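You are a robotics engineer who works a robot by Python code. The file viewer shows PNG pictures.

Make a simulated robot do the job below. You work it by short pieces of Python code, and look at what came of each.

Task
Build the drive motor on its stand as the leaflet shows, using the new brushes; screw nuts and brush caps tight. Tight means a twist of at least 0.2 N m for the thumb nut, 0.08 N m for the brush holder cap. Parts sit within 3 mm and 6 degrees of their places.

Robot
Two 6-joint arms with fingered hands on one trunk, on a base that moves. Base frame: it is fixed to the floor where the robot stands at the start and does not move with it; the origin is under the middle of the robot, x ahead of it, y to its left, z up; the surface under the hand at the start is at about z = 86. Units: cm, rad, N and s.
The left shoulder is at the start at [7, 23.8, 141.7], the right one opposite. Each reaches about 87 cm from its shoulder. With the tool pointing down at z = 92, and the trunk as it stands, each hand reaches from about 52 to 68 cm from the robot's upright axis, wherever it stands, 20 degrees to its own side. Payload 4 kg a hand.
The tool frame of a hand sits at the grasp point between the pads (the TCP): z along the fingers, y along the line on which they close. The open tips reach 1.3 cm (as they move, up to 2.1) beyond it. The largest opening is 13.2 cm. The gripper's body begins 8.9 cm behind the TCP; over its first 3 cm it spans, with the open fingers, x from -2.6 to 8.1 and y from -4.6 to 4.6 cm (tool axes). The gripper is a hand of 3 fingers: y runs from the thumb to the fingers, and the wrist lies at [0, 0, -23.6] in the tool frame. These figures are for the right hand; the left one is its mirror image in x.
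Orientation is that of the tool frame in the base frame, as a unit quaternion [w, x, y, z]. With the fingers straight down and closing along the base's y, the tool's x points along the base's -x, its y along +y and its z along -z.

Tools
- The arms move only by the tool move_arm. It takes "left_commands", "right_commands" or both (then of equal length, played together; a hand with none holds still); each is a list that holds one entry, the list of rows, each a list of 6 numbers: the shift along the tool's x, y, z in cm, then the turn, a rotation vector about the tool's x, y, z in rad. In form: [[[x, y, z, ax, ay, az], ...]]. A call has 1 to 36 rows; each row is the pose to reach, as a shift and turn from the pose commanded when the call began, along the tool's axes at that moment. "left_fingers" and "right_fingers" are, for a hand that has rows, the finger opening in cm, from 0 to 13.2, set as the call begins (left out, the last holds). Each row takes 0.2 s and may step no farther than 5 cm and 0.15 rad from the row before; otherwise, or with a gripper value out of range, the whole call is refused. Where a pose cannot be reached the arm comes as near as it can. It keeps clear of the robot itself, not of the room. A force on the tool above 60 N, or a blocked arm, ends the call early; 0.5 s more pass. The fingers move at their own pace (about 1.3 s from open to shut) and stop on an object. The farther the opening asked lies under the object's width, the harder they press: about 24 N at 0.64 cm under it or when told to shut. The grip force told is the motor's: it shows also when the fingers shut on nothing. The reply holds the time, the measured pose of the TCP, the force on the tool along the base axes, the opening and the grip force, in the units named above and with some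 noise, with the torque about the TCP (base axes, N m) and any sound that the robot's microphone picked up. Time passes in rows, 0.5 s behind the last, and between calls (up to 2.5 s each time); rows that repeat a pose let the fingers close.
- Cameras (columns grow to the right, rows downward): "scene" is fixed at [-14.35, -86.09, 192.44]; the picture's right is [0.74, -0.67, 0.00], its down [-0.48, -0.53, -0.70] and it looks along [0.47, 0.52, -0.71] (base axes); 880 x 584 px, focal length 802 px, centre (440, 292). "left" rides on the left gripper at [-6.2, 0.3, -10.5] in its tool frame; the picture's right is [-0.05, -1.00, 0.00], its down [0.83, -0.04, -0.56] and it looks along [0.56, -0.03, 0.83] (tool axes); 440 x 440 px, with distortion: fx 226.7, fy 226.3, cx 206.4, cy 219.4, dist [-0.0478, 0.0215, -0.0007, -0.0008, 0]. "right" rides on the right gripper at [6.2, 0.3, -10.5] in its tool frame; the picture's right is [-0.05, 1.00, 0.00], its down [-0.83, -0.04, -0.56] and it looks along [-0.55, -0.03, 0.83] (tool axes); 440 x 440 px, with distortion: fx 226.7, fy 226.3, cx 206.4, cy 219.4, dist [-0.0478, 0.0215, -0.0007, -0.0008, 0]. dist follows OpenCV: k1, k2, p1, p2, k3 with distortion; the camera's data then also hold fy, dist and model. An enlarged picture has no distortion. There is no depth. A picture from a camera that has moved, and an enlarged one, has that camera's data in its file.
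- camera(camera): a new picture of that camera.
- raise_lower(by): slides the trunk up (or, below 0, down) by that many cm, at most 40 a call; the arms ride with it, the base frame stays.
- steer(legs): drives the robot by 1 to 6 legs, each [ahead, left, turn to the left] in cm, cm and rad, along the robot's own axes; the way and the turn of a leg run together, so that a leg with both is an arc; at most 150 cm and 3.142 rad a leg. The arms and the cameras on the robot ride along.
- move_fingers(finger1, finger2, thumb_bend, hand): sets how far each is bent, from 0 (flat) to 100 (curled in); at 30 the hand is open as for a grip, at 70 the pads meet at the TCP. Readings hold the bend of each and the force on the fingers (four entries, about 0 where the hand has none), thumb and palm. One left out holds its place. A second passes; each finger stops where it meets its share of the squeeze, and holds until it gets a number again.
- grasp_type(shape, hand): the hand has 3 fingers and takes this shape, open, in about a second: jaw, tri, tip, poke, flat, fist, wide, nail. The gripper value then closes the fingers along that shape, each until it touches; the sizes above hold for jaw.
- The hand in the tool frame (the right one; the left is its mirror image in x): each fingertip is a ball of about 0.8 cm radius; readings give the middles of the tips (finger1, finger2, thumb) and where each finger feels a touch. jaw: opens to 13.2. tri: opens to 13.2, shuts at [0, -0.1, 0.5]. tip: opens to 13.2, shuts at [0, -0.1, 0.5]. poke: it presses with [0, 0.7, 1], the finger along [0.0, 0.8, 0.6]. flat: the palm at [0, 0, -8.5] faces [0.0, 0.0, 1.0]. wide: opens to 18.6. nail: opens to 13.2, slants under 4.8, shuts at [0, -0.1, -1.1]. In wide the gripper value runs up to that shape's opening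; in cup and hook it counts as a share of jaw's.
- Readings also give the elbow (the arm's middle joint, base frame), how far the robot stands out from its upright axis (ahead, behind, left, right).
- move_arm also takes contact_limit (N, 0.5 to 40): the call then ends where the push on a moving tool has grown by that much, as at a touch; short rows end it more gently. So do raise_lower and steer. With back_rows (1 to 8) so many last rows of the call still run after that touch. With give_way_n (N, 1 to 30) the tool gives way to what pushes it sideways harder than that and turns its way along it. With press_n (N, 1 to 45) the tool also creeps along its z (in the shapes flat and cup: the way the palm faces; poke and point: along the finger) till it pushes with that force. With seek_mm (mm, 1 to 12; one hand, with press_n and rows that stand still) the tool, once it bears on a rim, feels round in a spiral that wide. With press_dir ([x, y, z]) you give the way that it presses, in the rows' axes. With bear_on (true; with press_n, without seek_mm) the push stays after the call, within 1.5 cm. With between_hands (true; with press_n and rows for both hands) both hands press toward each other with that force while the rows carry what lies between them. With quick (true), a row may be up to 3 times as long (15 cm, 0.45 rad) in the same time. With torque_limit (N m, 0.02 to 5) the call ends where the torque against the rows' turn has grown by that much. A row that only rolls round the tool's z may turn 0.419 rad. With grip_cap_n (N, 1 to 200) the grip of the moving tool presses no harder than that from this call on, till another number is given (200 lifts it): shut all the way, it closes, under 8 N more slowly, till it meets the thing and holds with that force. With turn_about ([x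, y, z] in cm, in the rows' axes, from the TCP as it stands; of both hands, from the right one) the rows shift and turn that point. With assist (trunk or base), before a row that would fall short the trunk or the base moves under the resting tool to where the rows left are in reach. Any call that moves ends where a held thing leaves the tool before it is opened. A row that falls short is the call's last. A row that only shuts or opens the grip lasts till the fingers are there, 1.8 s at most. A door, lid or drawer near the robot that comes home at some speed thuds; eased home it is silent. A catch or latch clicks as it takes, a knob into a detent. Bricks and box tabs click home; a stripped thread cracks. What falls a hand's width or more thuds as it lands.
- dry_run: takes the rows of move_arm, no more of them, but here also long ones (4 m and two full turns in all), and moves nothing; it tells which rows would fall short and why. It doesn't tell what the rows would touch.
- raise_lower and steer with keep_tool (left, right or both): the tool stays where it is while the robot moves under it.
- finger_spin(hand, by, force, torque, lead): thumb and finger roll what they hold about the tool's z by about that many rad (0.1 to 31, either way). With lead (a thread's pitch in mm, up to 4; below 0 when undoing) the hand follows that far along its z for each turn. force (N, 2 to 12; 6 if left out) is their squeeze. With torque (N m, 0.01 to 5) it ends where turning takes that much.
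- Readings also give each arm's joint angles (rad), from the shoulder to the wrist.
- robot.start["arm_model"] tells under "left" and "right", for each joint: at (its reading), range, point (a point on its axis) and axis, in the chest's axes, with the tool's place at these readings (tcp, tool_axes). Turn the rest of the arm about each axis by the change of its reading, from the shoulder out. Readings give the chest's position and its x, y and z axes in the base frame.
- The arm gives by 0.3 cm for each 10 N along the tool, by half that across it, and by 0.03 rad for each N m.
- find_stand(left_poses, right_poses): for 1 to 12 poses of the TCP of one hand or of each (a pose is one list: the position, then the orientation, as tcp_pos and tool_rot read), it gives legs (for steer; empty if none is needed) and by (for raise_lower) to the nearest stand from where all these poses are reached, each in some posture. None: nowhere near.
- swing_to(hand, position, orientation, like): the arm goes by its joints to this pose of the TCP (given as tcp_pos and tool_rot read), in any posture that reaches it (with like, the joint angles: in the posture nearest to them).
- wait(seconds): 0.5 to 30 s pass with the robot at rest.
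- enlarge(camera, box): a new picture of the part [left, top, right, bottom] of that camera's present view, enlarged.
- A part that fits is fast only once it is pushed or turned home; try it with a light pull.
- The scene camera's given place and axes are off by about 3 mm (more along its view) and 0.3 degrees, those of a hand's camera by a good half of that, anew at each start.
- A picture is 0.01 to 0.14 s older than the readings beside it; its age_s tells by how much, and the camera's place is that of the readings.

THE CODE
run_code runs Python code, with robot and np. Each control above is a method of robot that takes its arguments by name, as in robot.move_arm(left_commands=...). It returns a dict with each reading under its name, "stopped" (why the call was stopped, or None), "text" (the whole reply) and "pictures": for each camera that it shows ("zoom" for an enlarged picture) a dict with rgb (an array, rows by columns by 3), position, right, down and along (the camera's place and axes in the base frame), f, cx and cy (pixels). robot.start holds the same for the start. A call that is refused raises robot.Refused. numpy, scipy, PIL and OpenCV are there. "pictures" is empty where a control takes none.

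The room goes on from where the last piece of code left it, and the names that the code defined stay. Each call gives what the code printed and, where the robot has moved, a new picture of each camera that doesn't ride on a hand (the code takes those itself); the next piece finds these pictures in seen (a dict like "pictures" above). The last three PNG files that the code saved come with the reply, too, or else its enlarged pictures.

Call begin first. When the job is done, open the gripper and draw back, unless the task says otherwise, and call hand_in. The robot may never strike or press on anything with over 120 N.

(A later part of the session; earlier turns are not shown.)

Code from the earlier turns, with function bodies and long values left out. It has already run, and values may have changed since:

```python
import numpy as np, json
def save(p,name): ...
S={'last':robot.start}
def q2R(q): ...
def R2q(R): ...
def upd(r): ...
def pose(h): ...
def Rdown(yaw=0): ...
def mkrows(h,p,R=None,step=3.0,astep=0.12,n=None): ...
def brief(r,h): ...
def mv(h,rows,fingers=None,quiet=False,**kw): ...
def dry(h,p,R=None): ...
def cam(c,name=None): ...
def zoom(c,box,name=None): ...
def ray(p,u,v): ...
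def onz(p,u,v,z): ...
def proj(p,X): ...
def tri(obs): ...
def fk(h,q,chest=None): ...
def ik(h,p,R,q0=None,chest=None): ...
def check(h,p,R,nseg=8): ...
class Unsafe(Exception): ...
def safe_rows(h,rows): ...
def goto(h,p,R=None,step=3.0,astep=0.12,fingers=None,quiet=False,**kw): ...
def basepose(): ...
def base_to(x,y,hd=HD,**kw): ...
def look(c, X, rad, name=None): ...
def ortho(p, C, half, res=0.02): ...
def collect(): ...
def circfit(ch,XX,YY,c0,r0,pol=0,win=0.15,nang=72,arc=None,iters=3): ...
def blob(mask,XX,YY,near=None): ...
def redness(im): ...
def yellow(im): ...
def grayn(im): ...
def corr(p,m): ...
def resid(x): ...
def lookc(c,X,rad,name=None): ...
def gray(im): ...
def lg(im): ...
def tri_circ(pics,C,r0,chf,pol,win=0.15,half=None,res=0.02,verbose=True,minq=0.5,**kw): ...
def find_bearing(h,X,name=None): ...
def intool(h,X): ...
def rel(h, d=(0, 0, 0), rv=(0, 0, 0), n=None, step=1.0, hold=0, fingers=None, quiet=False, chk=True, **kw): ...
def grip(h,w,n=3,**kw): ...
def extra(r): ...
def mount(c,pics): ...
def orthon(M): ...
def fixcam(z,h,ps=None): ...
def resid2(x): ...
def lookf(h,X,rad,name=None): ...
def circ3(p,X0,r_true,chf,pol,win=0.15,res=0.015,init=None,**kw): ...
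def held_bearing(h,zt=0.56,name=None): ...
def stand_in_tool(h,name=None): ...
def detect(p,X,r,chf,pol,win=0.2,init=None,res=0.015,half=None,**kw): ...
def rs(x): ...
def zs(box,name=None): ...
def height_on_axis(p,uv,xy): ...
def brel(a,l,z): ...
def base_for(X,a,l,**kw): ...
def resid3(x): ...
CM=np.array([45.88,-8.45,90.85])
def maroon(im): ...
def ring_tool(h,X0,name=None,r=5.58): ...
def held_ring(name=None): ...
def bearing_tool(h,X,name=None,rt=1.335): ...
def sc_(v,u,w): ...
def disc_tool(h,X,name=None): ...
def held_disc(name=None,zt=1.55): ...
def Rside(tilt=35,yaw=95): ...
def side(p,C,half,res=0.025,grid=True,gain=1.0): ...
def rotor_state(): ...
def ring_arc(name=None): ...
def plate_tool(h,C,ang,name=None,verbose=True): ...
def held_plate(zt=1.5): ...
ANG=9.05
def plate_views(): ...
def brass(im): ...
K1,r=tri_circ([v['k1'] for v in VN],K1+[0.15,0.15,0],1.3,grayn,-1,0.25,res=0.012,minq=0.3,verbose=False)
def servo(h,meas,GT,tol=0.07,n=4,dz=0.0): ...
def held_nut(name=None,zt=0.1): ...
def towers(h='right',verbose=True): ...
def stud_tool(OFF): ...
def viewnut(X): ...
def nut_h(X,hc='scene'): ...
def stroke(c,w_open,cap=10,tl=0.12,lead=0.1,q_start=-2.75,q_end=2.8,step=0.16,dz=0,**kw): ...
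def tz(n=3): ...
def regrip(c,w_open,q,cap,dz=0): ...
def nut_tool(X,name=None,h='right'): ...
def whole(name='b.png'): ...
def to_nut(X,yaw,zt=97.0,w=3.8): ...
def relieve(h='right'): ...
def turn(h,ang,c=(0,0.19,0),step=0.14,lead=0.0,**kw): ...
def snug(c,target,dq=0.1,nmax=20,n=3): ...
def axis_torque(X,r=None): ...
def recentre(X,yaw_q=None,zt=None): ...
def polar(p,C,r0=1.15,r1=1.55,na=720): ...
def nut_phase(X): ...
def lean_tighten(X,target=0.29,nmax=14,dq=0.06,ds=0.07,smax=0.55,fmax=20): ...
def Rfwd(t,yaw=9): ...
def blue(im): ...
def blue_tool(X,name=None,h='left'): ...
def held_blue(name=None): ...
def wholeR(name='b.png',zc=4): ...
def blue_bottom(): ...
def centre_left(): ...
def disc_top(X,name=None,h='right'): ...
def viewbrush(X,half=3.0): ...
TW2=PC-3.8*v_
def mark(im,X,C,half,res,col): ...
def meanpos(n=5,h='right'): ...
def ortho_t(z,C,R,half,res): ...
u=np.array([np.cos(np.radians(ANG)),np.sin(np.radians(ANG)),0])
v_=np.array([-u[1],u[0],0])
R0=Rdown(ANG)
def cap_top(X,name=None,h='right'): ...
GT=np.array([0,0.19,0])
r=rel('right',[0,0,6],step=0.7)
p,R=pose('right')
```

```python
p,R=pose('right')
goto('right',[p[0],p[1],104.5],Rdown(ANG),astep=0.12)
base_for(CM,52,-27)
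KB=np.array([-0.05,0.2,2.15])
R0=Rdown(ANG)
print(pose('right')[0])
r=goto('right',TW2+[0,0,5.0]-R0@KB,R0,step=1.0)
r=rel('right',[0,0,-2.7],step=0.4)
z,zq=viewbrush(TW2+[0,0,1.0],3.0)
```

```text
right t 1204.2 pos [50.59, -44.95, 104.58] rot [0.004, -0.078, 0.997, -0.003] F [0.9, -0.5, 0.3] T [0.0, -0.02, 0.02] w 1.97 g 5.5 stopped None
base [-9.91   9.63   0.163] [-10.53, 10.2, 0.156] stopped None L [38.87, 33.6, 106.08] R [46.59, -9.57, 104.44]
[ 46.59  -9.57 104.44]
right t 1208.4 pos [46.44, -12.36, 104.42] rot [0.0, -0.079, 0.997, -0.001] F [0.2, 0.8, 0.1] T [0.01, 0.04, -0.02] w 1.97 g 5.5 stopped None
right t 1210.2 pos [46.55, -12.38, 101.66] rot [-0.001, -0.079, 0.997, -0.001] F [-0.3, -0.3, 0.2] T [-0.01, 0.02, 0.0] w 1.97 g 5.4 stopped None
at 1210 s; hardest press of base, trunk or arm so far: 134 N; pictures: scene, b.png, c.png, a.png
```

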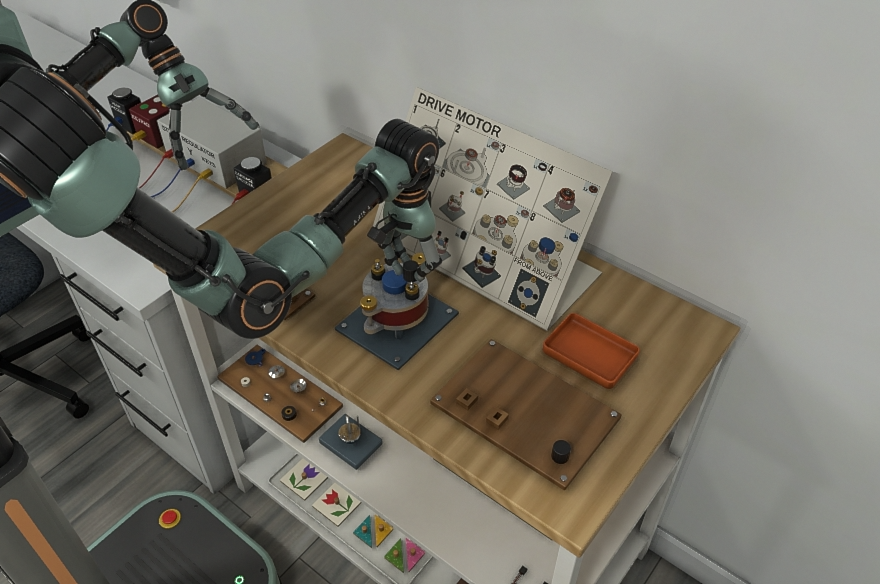

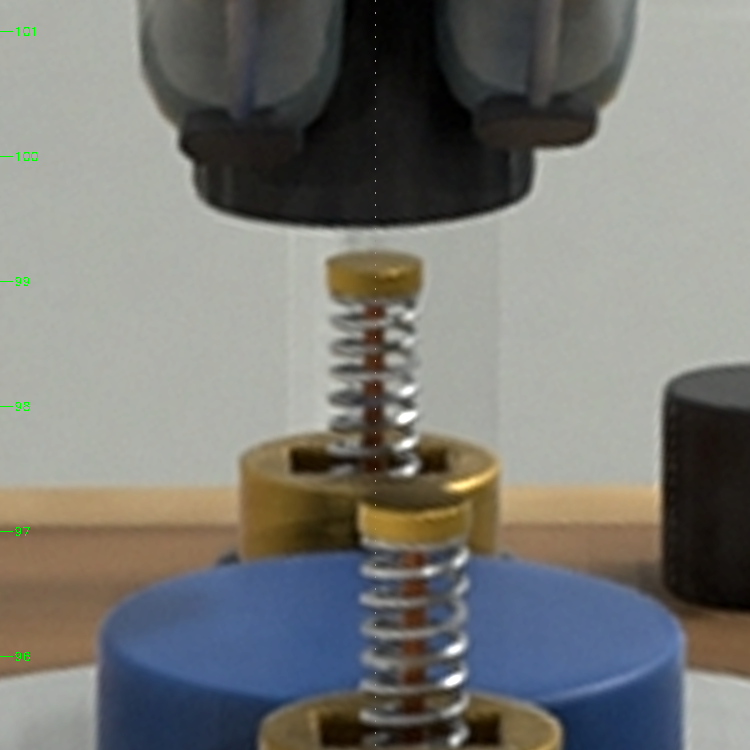

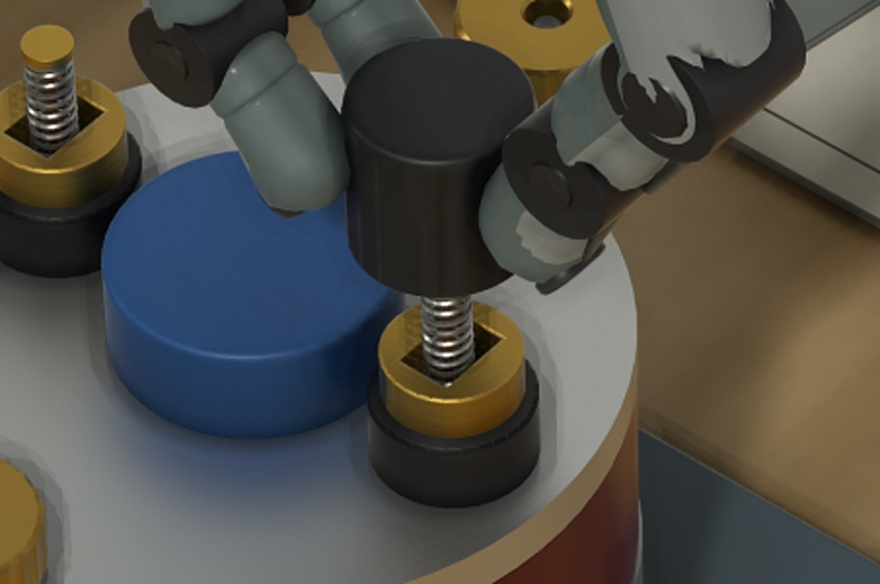

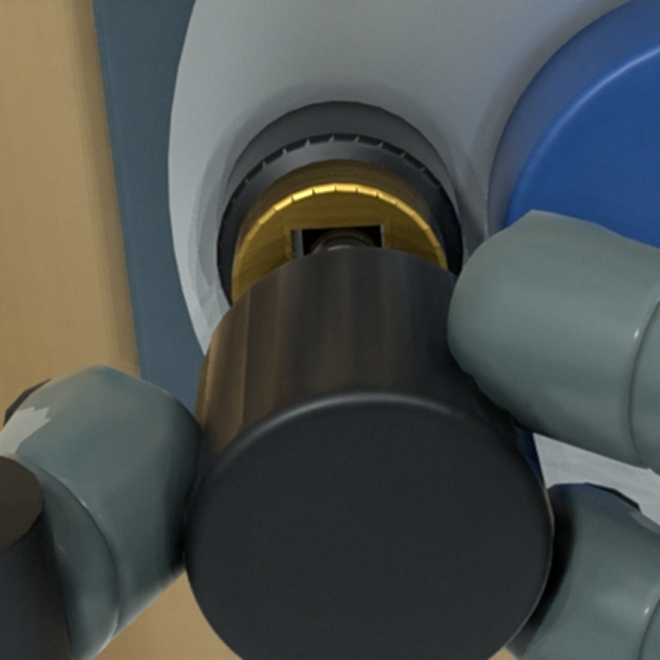

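```python
r=rel('right',[0,0,-1.85],step=0.15,contact_limit=2)
z,zq=viewbrush(TW2+[0,0,1.0],3.0)
```

```text
right t 1213.1 pos [46.49, -12.3, 99.88] rot [-0.001, -0.079, 0.997, -0.001] F [-0.1, 0.0, 0.6] T [0.04, 0.0, 0.01] w 1.97 g 5.9 stopped None
at 1213 s; hardest press of base, trunk or arm so far: 134 N; pictures: scene, b.png, c.png, a.png
```

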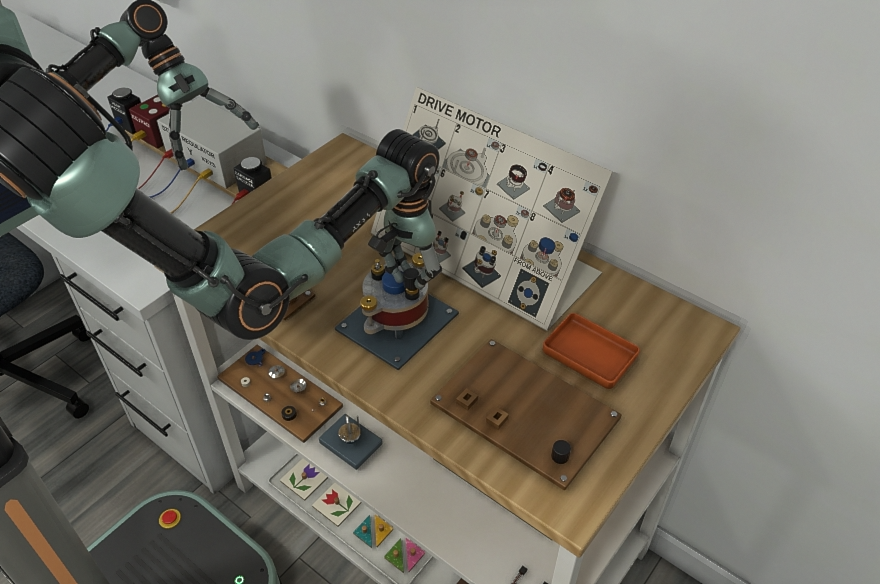

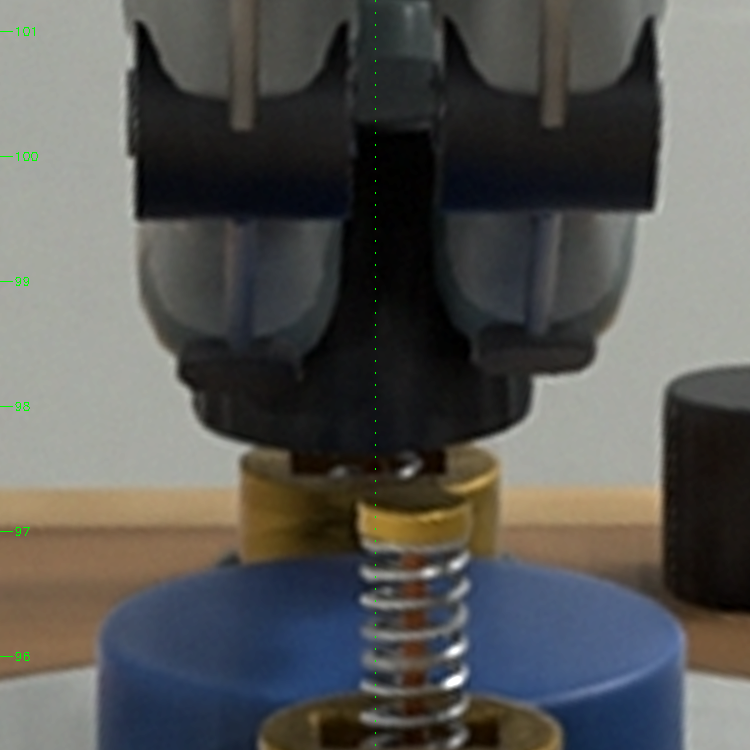

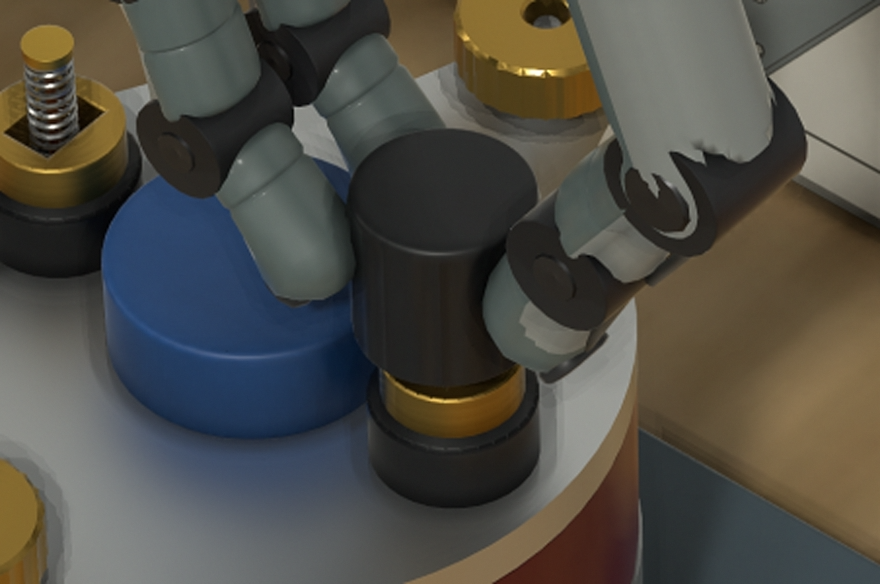

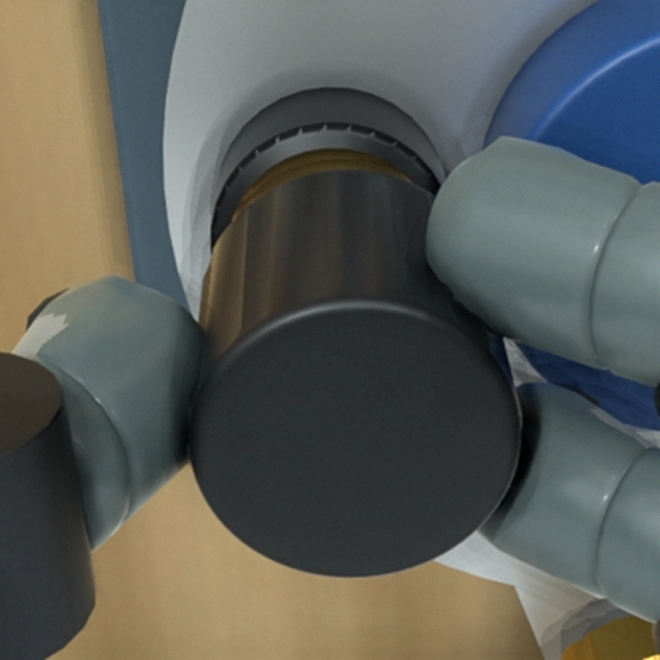

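```python
p,R=pose('right')
d1=R.T@(-0.04*u-0.045*v_+[0,0,-0.1]); dn=R.T@np.array([0,0,-1.0])
rows=[[float(x) for x in np.r_[d1+dn*0.06*i,0,0,0]] for i in range(0,20)]
r=mv('right',rows,contact_limit=2.5)
print(r.get('right_touch'),r['right_fingertips'],r['right_finger forces'])
z,zq=viewbrush(TW2+[0,0,1.0],3.0)
```

```text
right t 1216.5 pos [46.3, -12.49, 99.15] rot [-0.001, -0.079, 0.997, -0.001] F [0.9, -0.7, 1.7] T [0.0, -0.03, 0.0] w 2.02 g 6.7 stopped stopped in row 14 (right hand): the force on the tool changed by as much as was asked; the commanded pose now lies on the row's line, as far along as the tool got
   | stopped in row 14 (right hand): the force on the tool changed by as much as was asked; the commanded pose now lies on the row's line, as far along as the tool got
[[0.82, 1.13, 0.35], [-0.8, 1.38, 0.43], [-0.14, -1.14, 0.44]] [[1.2, 1.63, 0.44], [-1.21, 1.75, 0.53], [-0.03, -1.88, 0.36]] [2.6, 4.5, 0.0, 0.0, 7.3, 0.0]
at 1217 s; hardest press of base, trunk or arm so far: 134 N; pictures: scene, b.png, c.png, a.png
```

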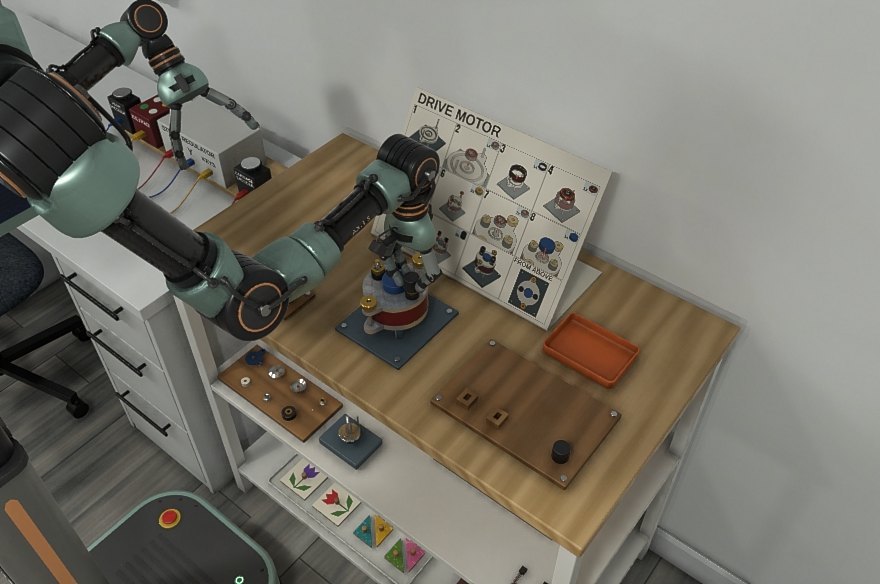

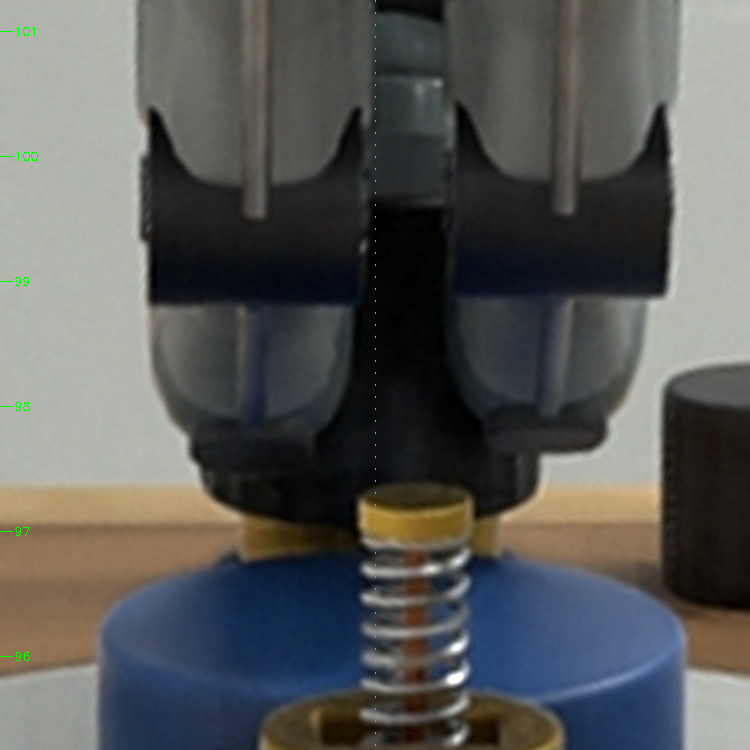

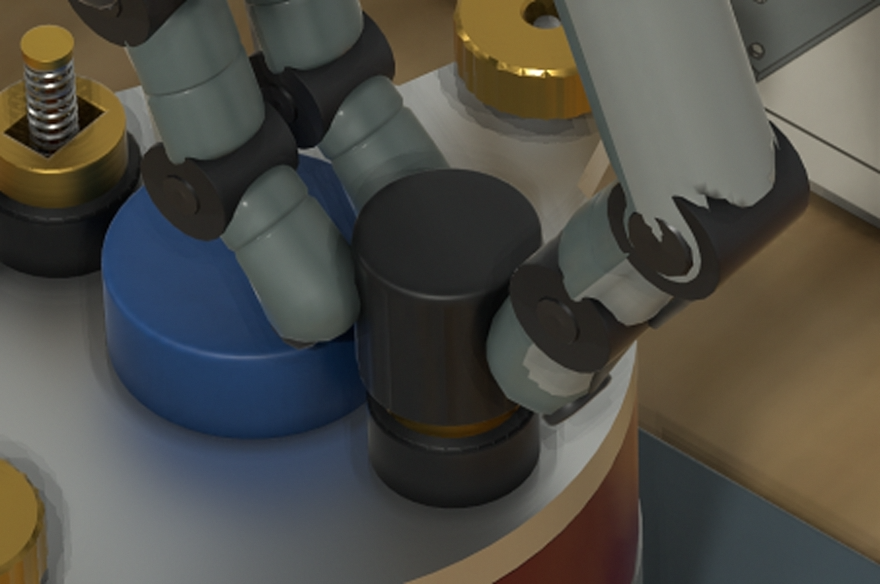

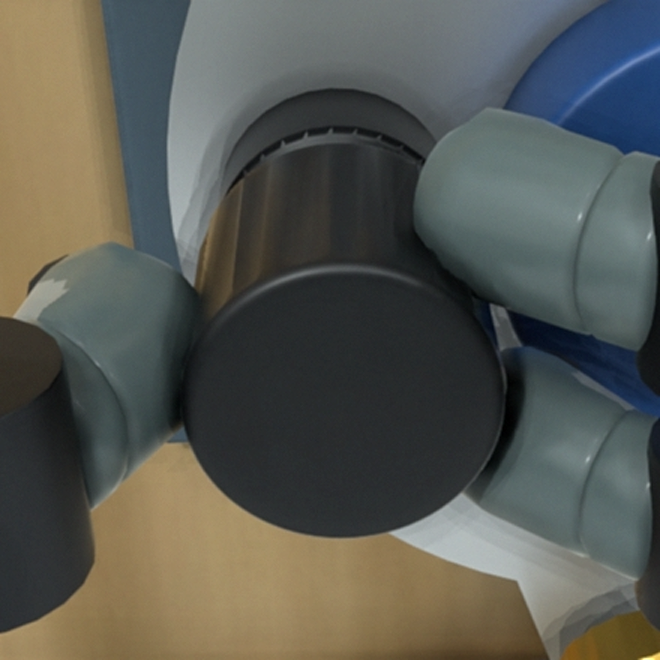

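```python
KC=(-0.04,0.19,0)
print('q7',S['last']['right_joint angles'])
r=turn('right',1.5,KC,step=0.12,press_n=2.5,torque_limit=0.12)
print(r['right_fingertips'],r.get('right_touch'))
z,zq=viewbrush(TW2+[0,0,1.0],3.0)
```

```text
q7 [0.346, 0.188, 0.0, 1.41, 0.178, -1.758, -1.595]
right t 1219.6 pos [46.16, -12.13, 99.15] rot [-0.001, 0.621, 0.784, -0.001] F [2.7, 2.0, 2.4] T [0.02, 0.01, 0.0] w 2.09 g 7.2 stopped None
   wrist turned 1.499 q7 -0.096 ff [3.6, 4.4, 0.0, 0.0, 4.9, 0.1]
[[1.18, 1.76, 0.51], [-1.23, 1.89, 0.52], [-0.03, -1.88, 0.36]] [[0.76, 1.19, 0.47], [-0.78, 1.39, 0.49], [-0.2, -1.08, 0.43]]
at 1220 s; hardest press of base, trunk or arm so far: 134 N; pictures: scene, b.png, c.png, a.png
```

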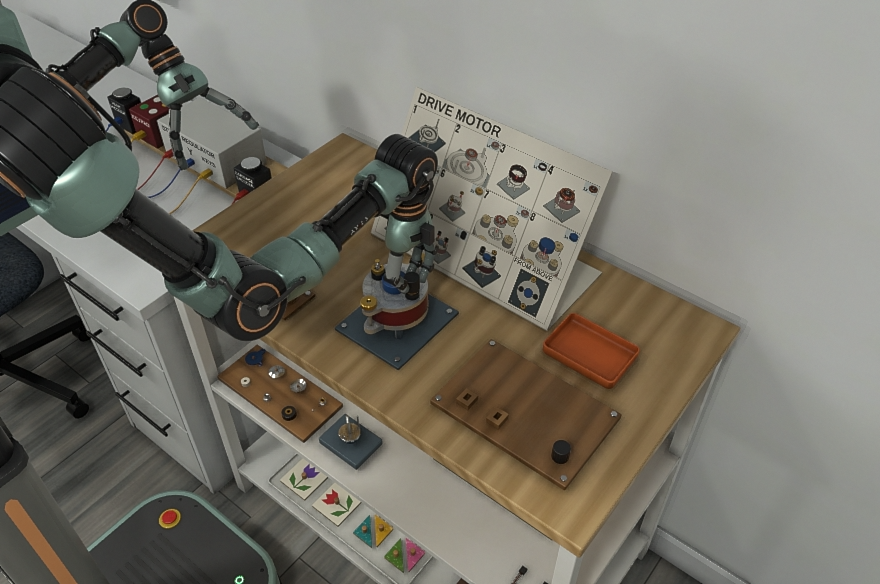

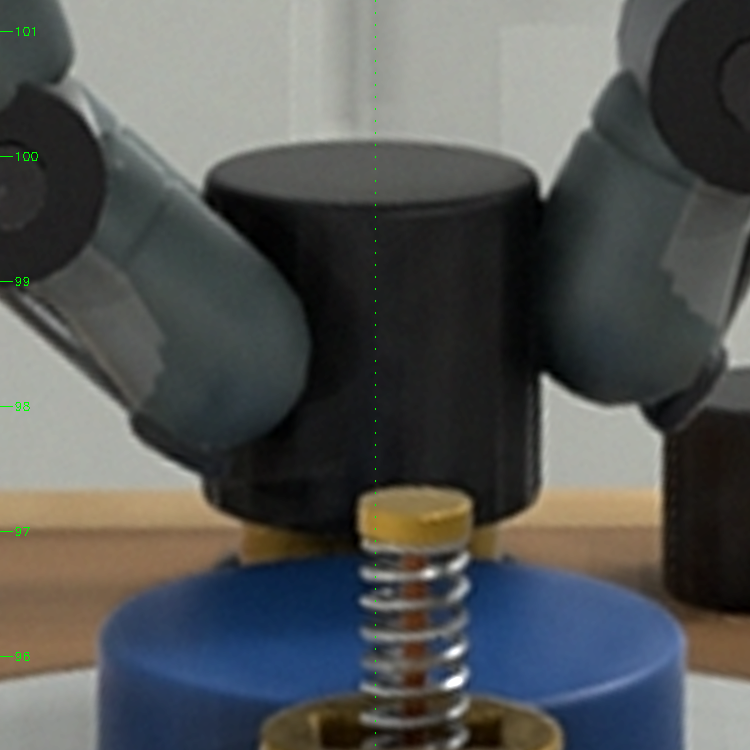

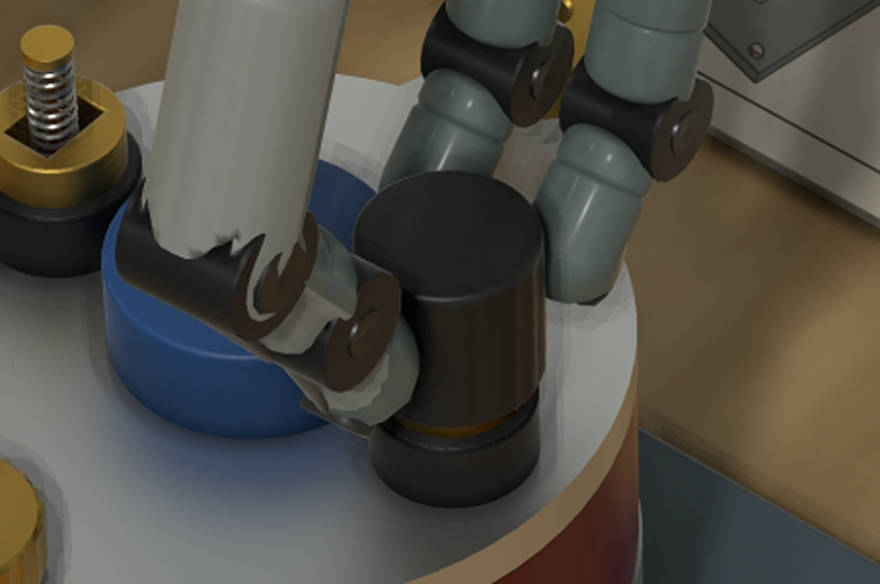

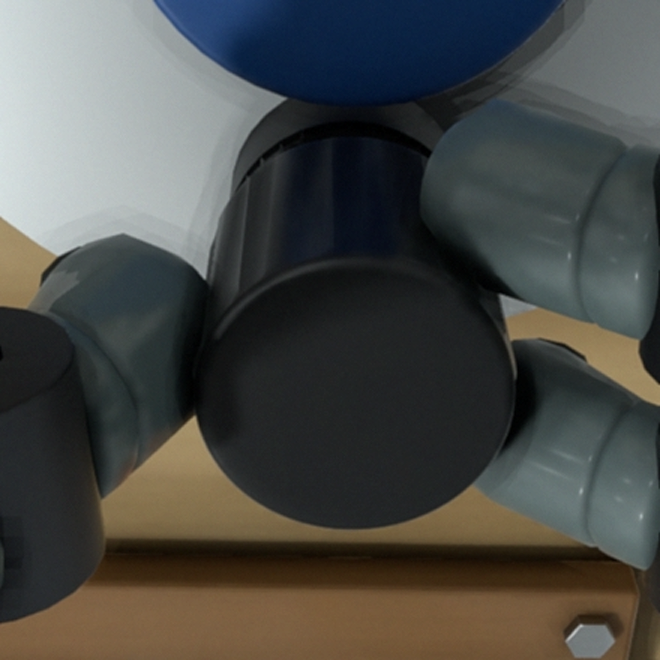

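```python
relieve()
r=turn('right',1.45,KC,step=0.12,press_n=2.5,torque_limit=0.12)
if not r['stopped']:
    relieve()
    r=turn('right',1.4,KC,step=0.12,press_n=2.5,torque_limit=0.12)
print(r['right_fingertips'],r.get('right_touch'))
z,zq=viewbrush(TW2+[0,0,1.0],3.0)
```

```text
side force [0.88 2.46 2.72] -> [1.36, 0.8, 2.61]
right t 1225.0 pos [46.44, -12.06, 99.07] rot [0.003, 0.985, 0.175, 0.001] F [4.7, 0.3, 2.1] T [-0.03, 0.01, 0.03] w 1.93 g 7.7 stopped None
   wrist turned 1.445 q7 1.351 ff [5.7, 4.6, 0.0, 0.0, 7.4, 0.1]
side force [4.22 0.08 2.02] -> [2.21, -0.39, 2.8]
right t 1230.2 pos [46.66, -12.36, 99.16] rot [0.003, 0.864, -0.503, -0.001] F [1.5, -2.7, 2.8] T [-0.02, 0.03, 0.03] w 1.98 g 8.1 stopped None
   wrist turned 1.399 q7 2.752 ff [4.8, 4.5, 0.0, 0.0, 7.9, 0.0]
[[1.2, 1.63, 0.57], [-1.23, 1.74, 0.51], [-0.06, -1.8, 0.44]] [[0.8, 1.18, 0.53], [-0.78, 1.26, 0.52], [-0.17, -1.12, 0.45]]
at 1230 s; hardest press of base, trunk or arm so far: 134 N; pictures: scene, b.png, c.png, a.png
```

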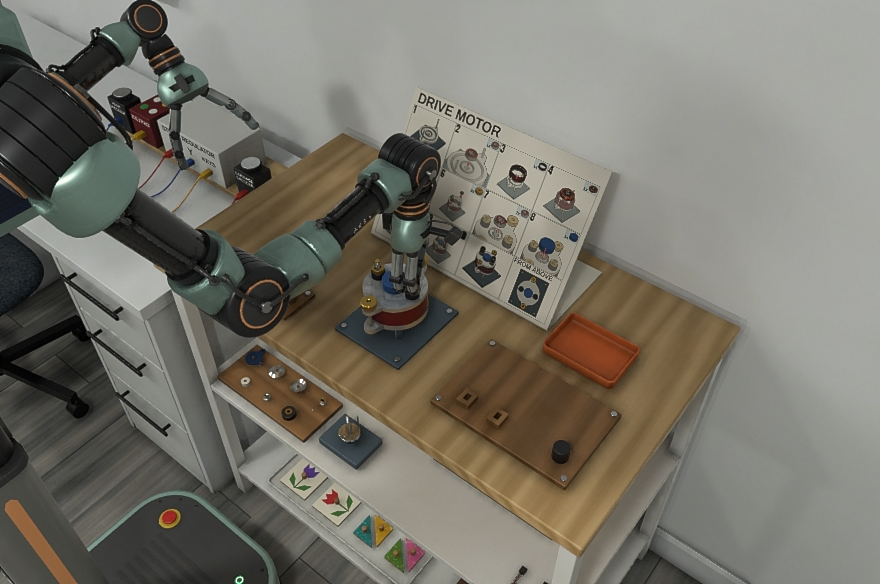

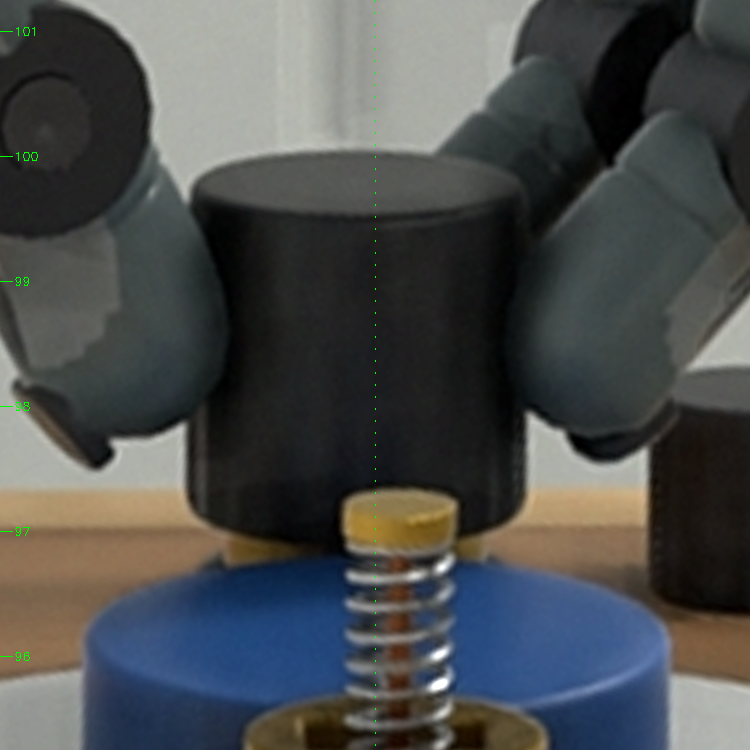

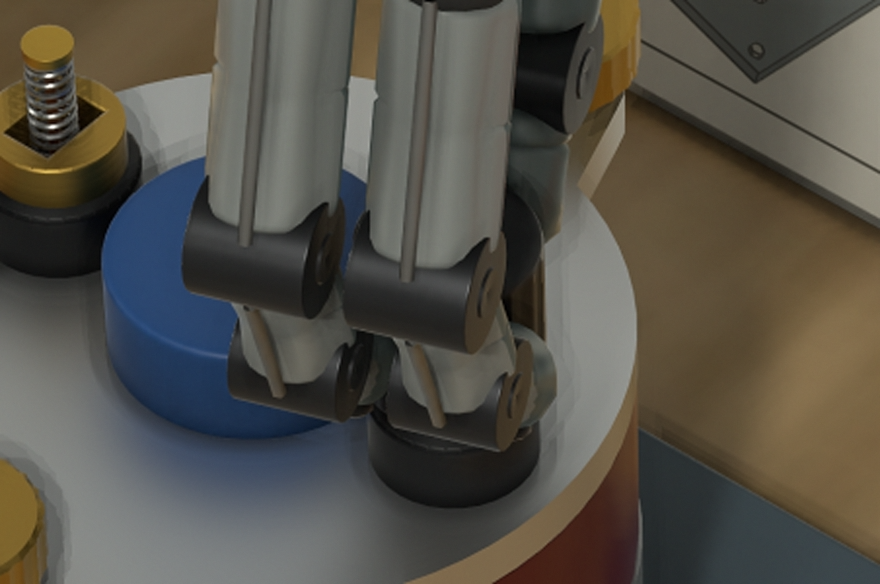

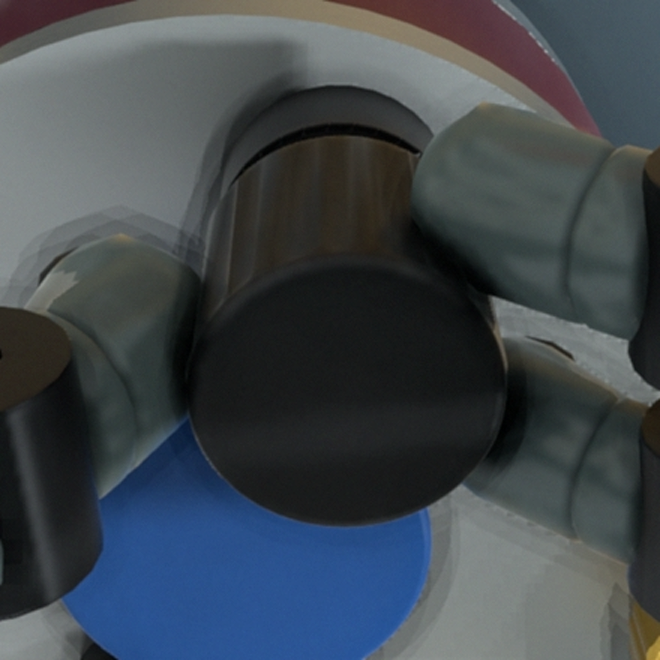

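```python
r=stroke(KC,3.4,cap=12,tl=0.08,lead=0.15,dz=0.15,step=0.16)
print(r['right_fingertips'],r.get('right_touch'))
z,zq=viewbrush(TW2+[0,0,1.0],3.0)
```

```text
grip w 1.8 F [-0.4, 1.1, -0.7] z [46.73, -12.24, 99.11] [[0.77, 1.34, 0.53], [-0.75, 1.27, 0.58], [0.1, -1.06, 0.43]]
right t 1245.5 pos [46.62, -12.07, 98.96] rot [0.002, 0.853, -0.522, 0.0] F [-1.7, 0.5, -1.1] T [0.02, 0.01, 0.02] w 1.74 g 8.4 stopped None
   wrist turned 5.551 q7 2.8 ff [5.1, 5.6, 0.1, 0.0, 8.1, 0.0]
[[1.14, 1.79, 0.42], [-1.21, 1.63, 0.67], [0.01, -1.81, 0.43]] [[0.73, 1.22, 0.51], [-0.79, 1.33, 0.65], [0.12, -1.03, 0.34]]
at 1245 s; hardest press of base, trunk or arm so far: 134 N; pictures: scene, b.png, c.png, a.png
```

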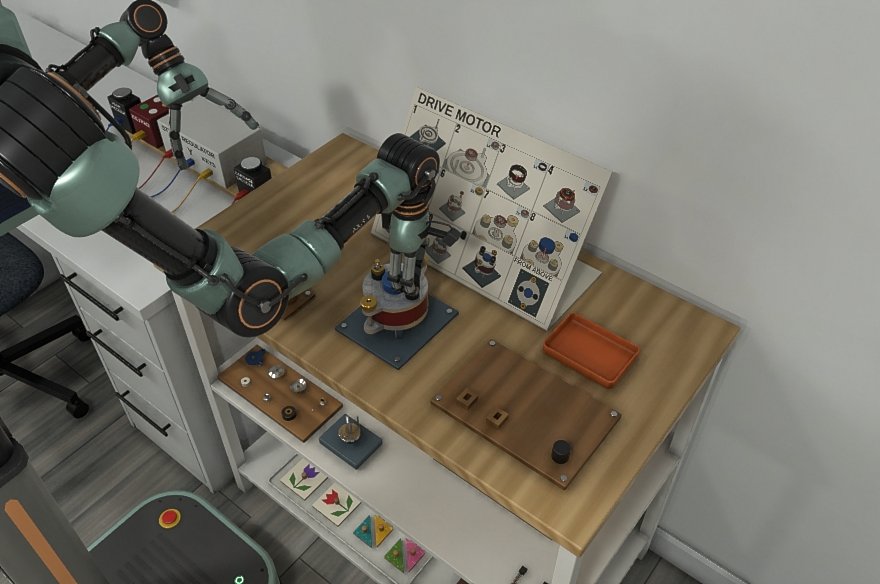

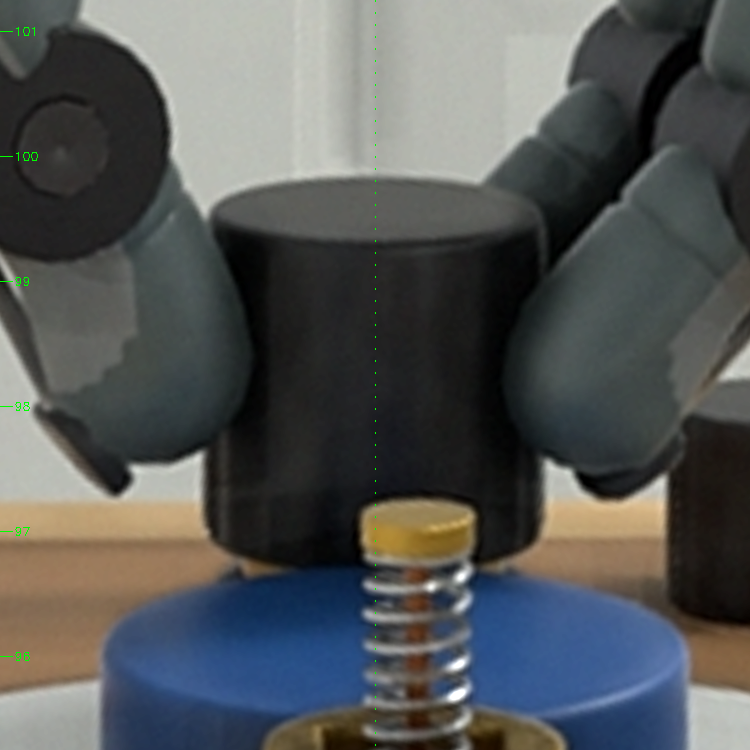

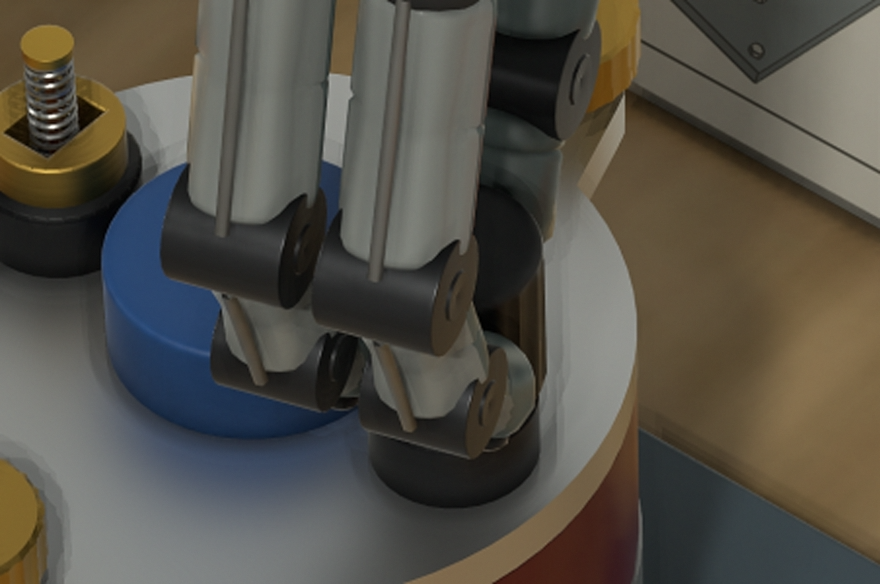

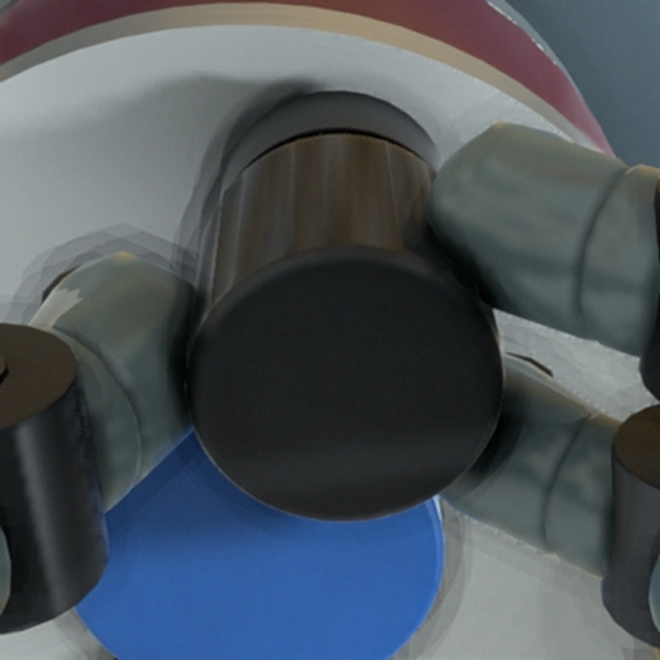

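```python
r=stroke(KC,3.4,cap=12,tl=0.08,lead=0.13,dz=0.15,step=0.14)
print(r['right_fingertips'],r.get('right_touch'))
print('T',tz(3))
z,zq=viewbrush(TW2+[0,0,1.0],3.0)
```

```text
grip w 1.77 F [1.3, 0.1, 0.0] z [46.56, -12.38, 99.16] [[0.74, 1.24, 0.52], [-0.82, 1.26, 0.5], [-0.03, -1.13, 0.45]]
right t 1260.7 pos [46.65, -12.16, 99.12] rot [0.001, 0.958, -0.285, -0.002] F [-0.9, 1.6, 0.4] T [0.03, -0.02, -0.02] w 1.66 g 11.8 stopped None
   wrist turned 5.026 q7 2.279 ff [6.2, 6.5, 0.1, 0.0, 11.3, 0.1]
right t 1261.8 pos [46.74, -12.03, 99.01] rot [-0.001, 0.854, -0.52, -0.002] F [-2.2, 1.0, -0.2] T [0.03, -0.02, 0.04] w 1.66 g 11.8 stopped None
   wrist turned 0.515 q7 2.794 ff [6.7, 6.9, 0.0, 0.1, 10.7, 0.0]
[[1.1, 1.84, 0.51], [-1.19, 1.76, 0.52], [-0.01, -1.69, 0.45]] [[0.91, 1.29, 0.42], [-0.79, 1.39, 0.56], [0.09, -1.11, 0.42]]
T 0.056666666666666664
at 1263 s; hardest press of base, trunk or arm so far: 134 N; pictures: scene, b.png, c.png, a.png
```

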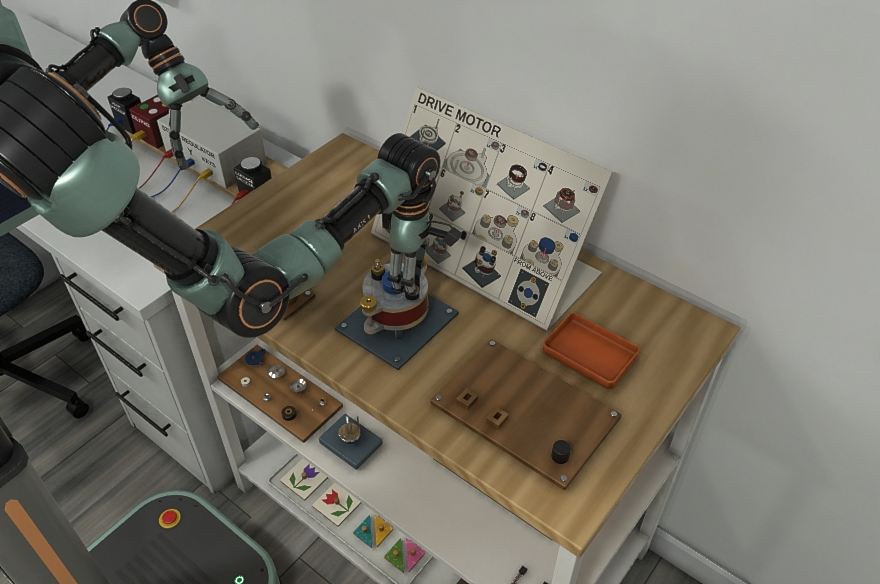

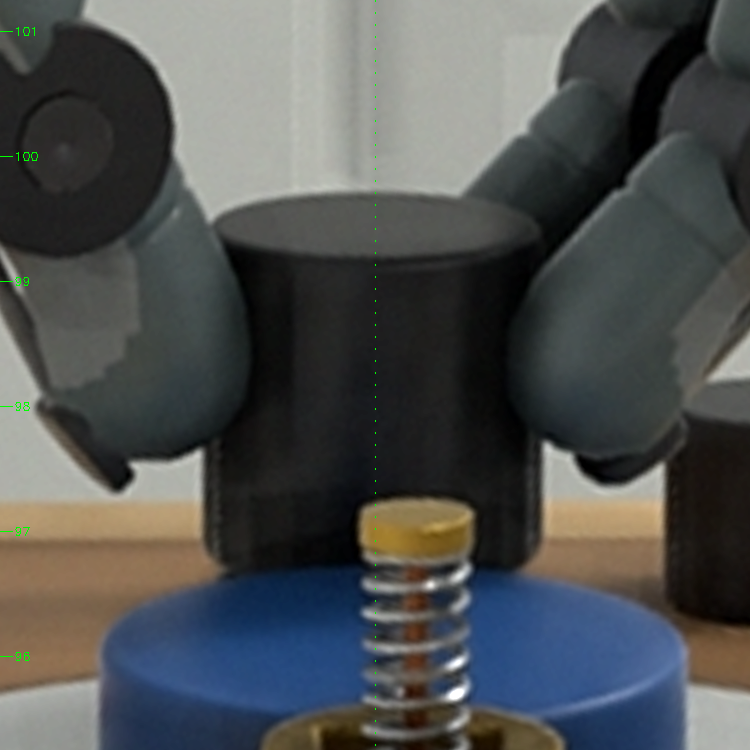

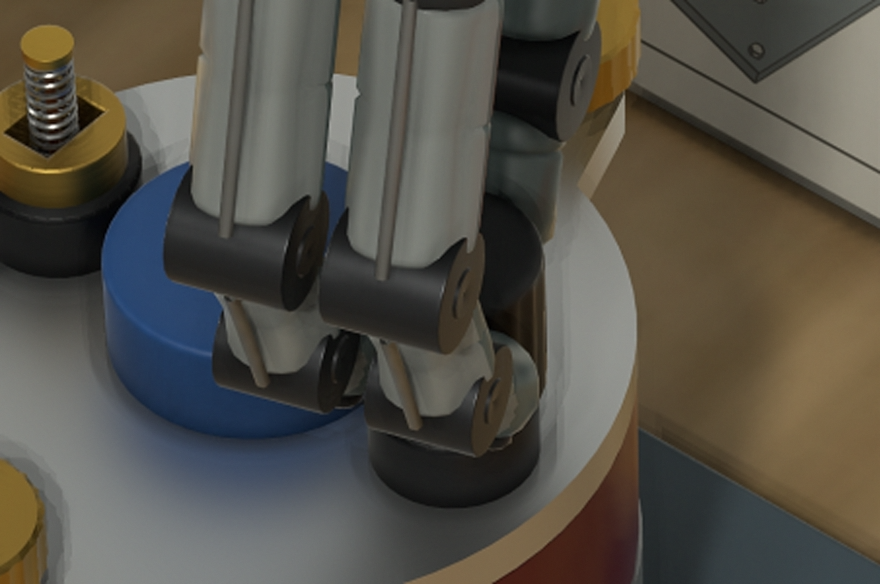

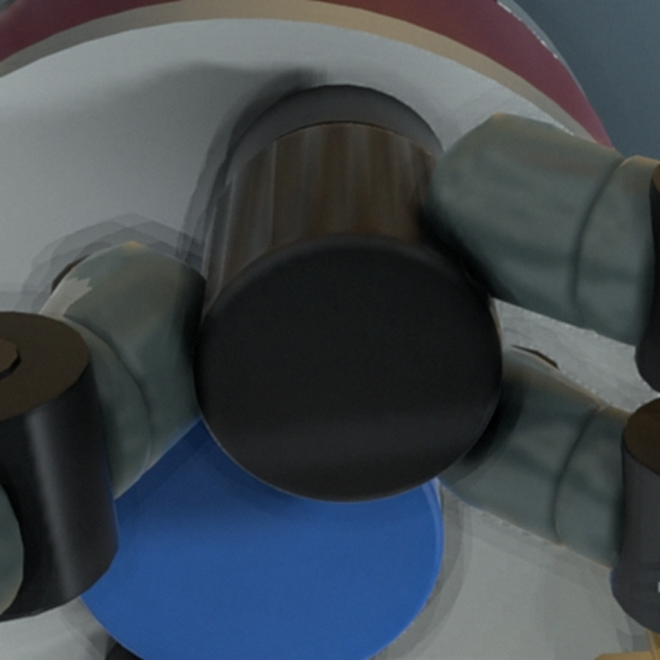

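```python
regrip(KC,3.4,-2.0,16,dz=0.0)
z,zq=viewbrush(TW2+[0,0,1.0],3.0)
print('T0',tz(3))
t=snug(KC,0.12,dq=0.15,nmax=8,n=3)
```

```text
grip 1.71 16.4 [1.1, -2.0, -0.2] [46.56, -12.36, 99.11] [[0.76, 1.3, 0.58], [-0.78, 1.2, 0.5], [0.13, -1.17, 0.39]]
T0 0.023333333333333334
  T 0.083 F [1.54, -1.87, 0.34] tips y [ 1.61  1.57 -1.8 ] q7 -1.85
  T 0.097 F [-1.36, -1.64, 0.35] tips y [ 1.61  1.63 -1.8 ] q7 -1.7
  T 0.150 F [-1.23, -2.37, 0.06] tips y [ 1.61  1.63 -1.8 ] q7 -1.548
at 1279 s; hardest press of base, trunk or arm so far: 134 N; pictures: scene, b.png, c.png, a.png
```

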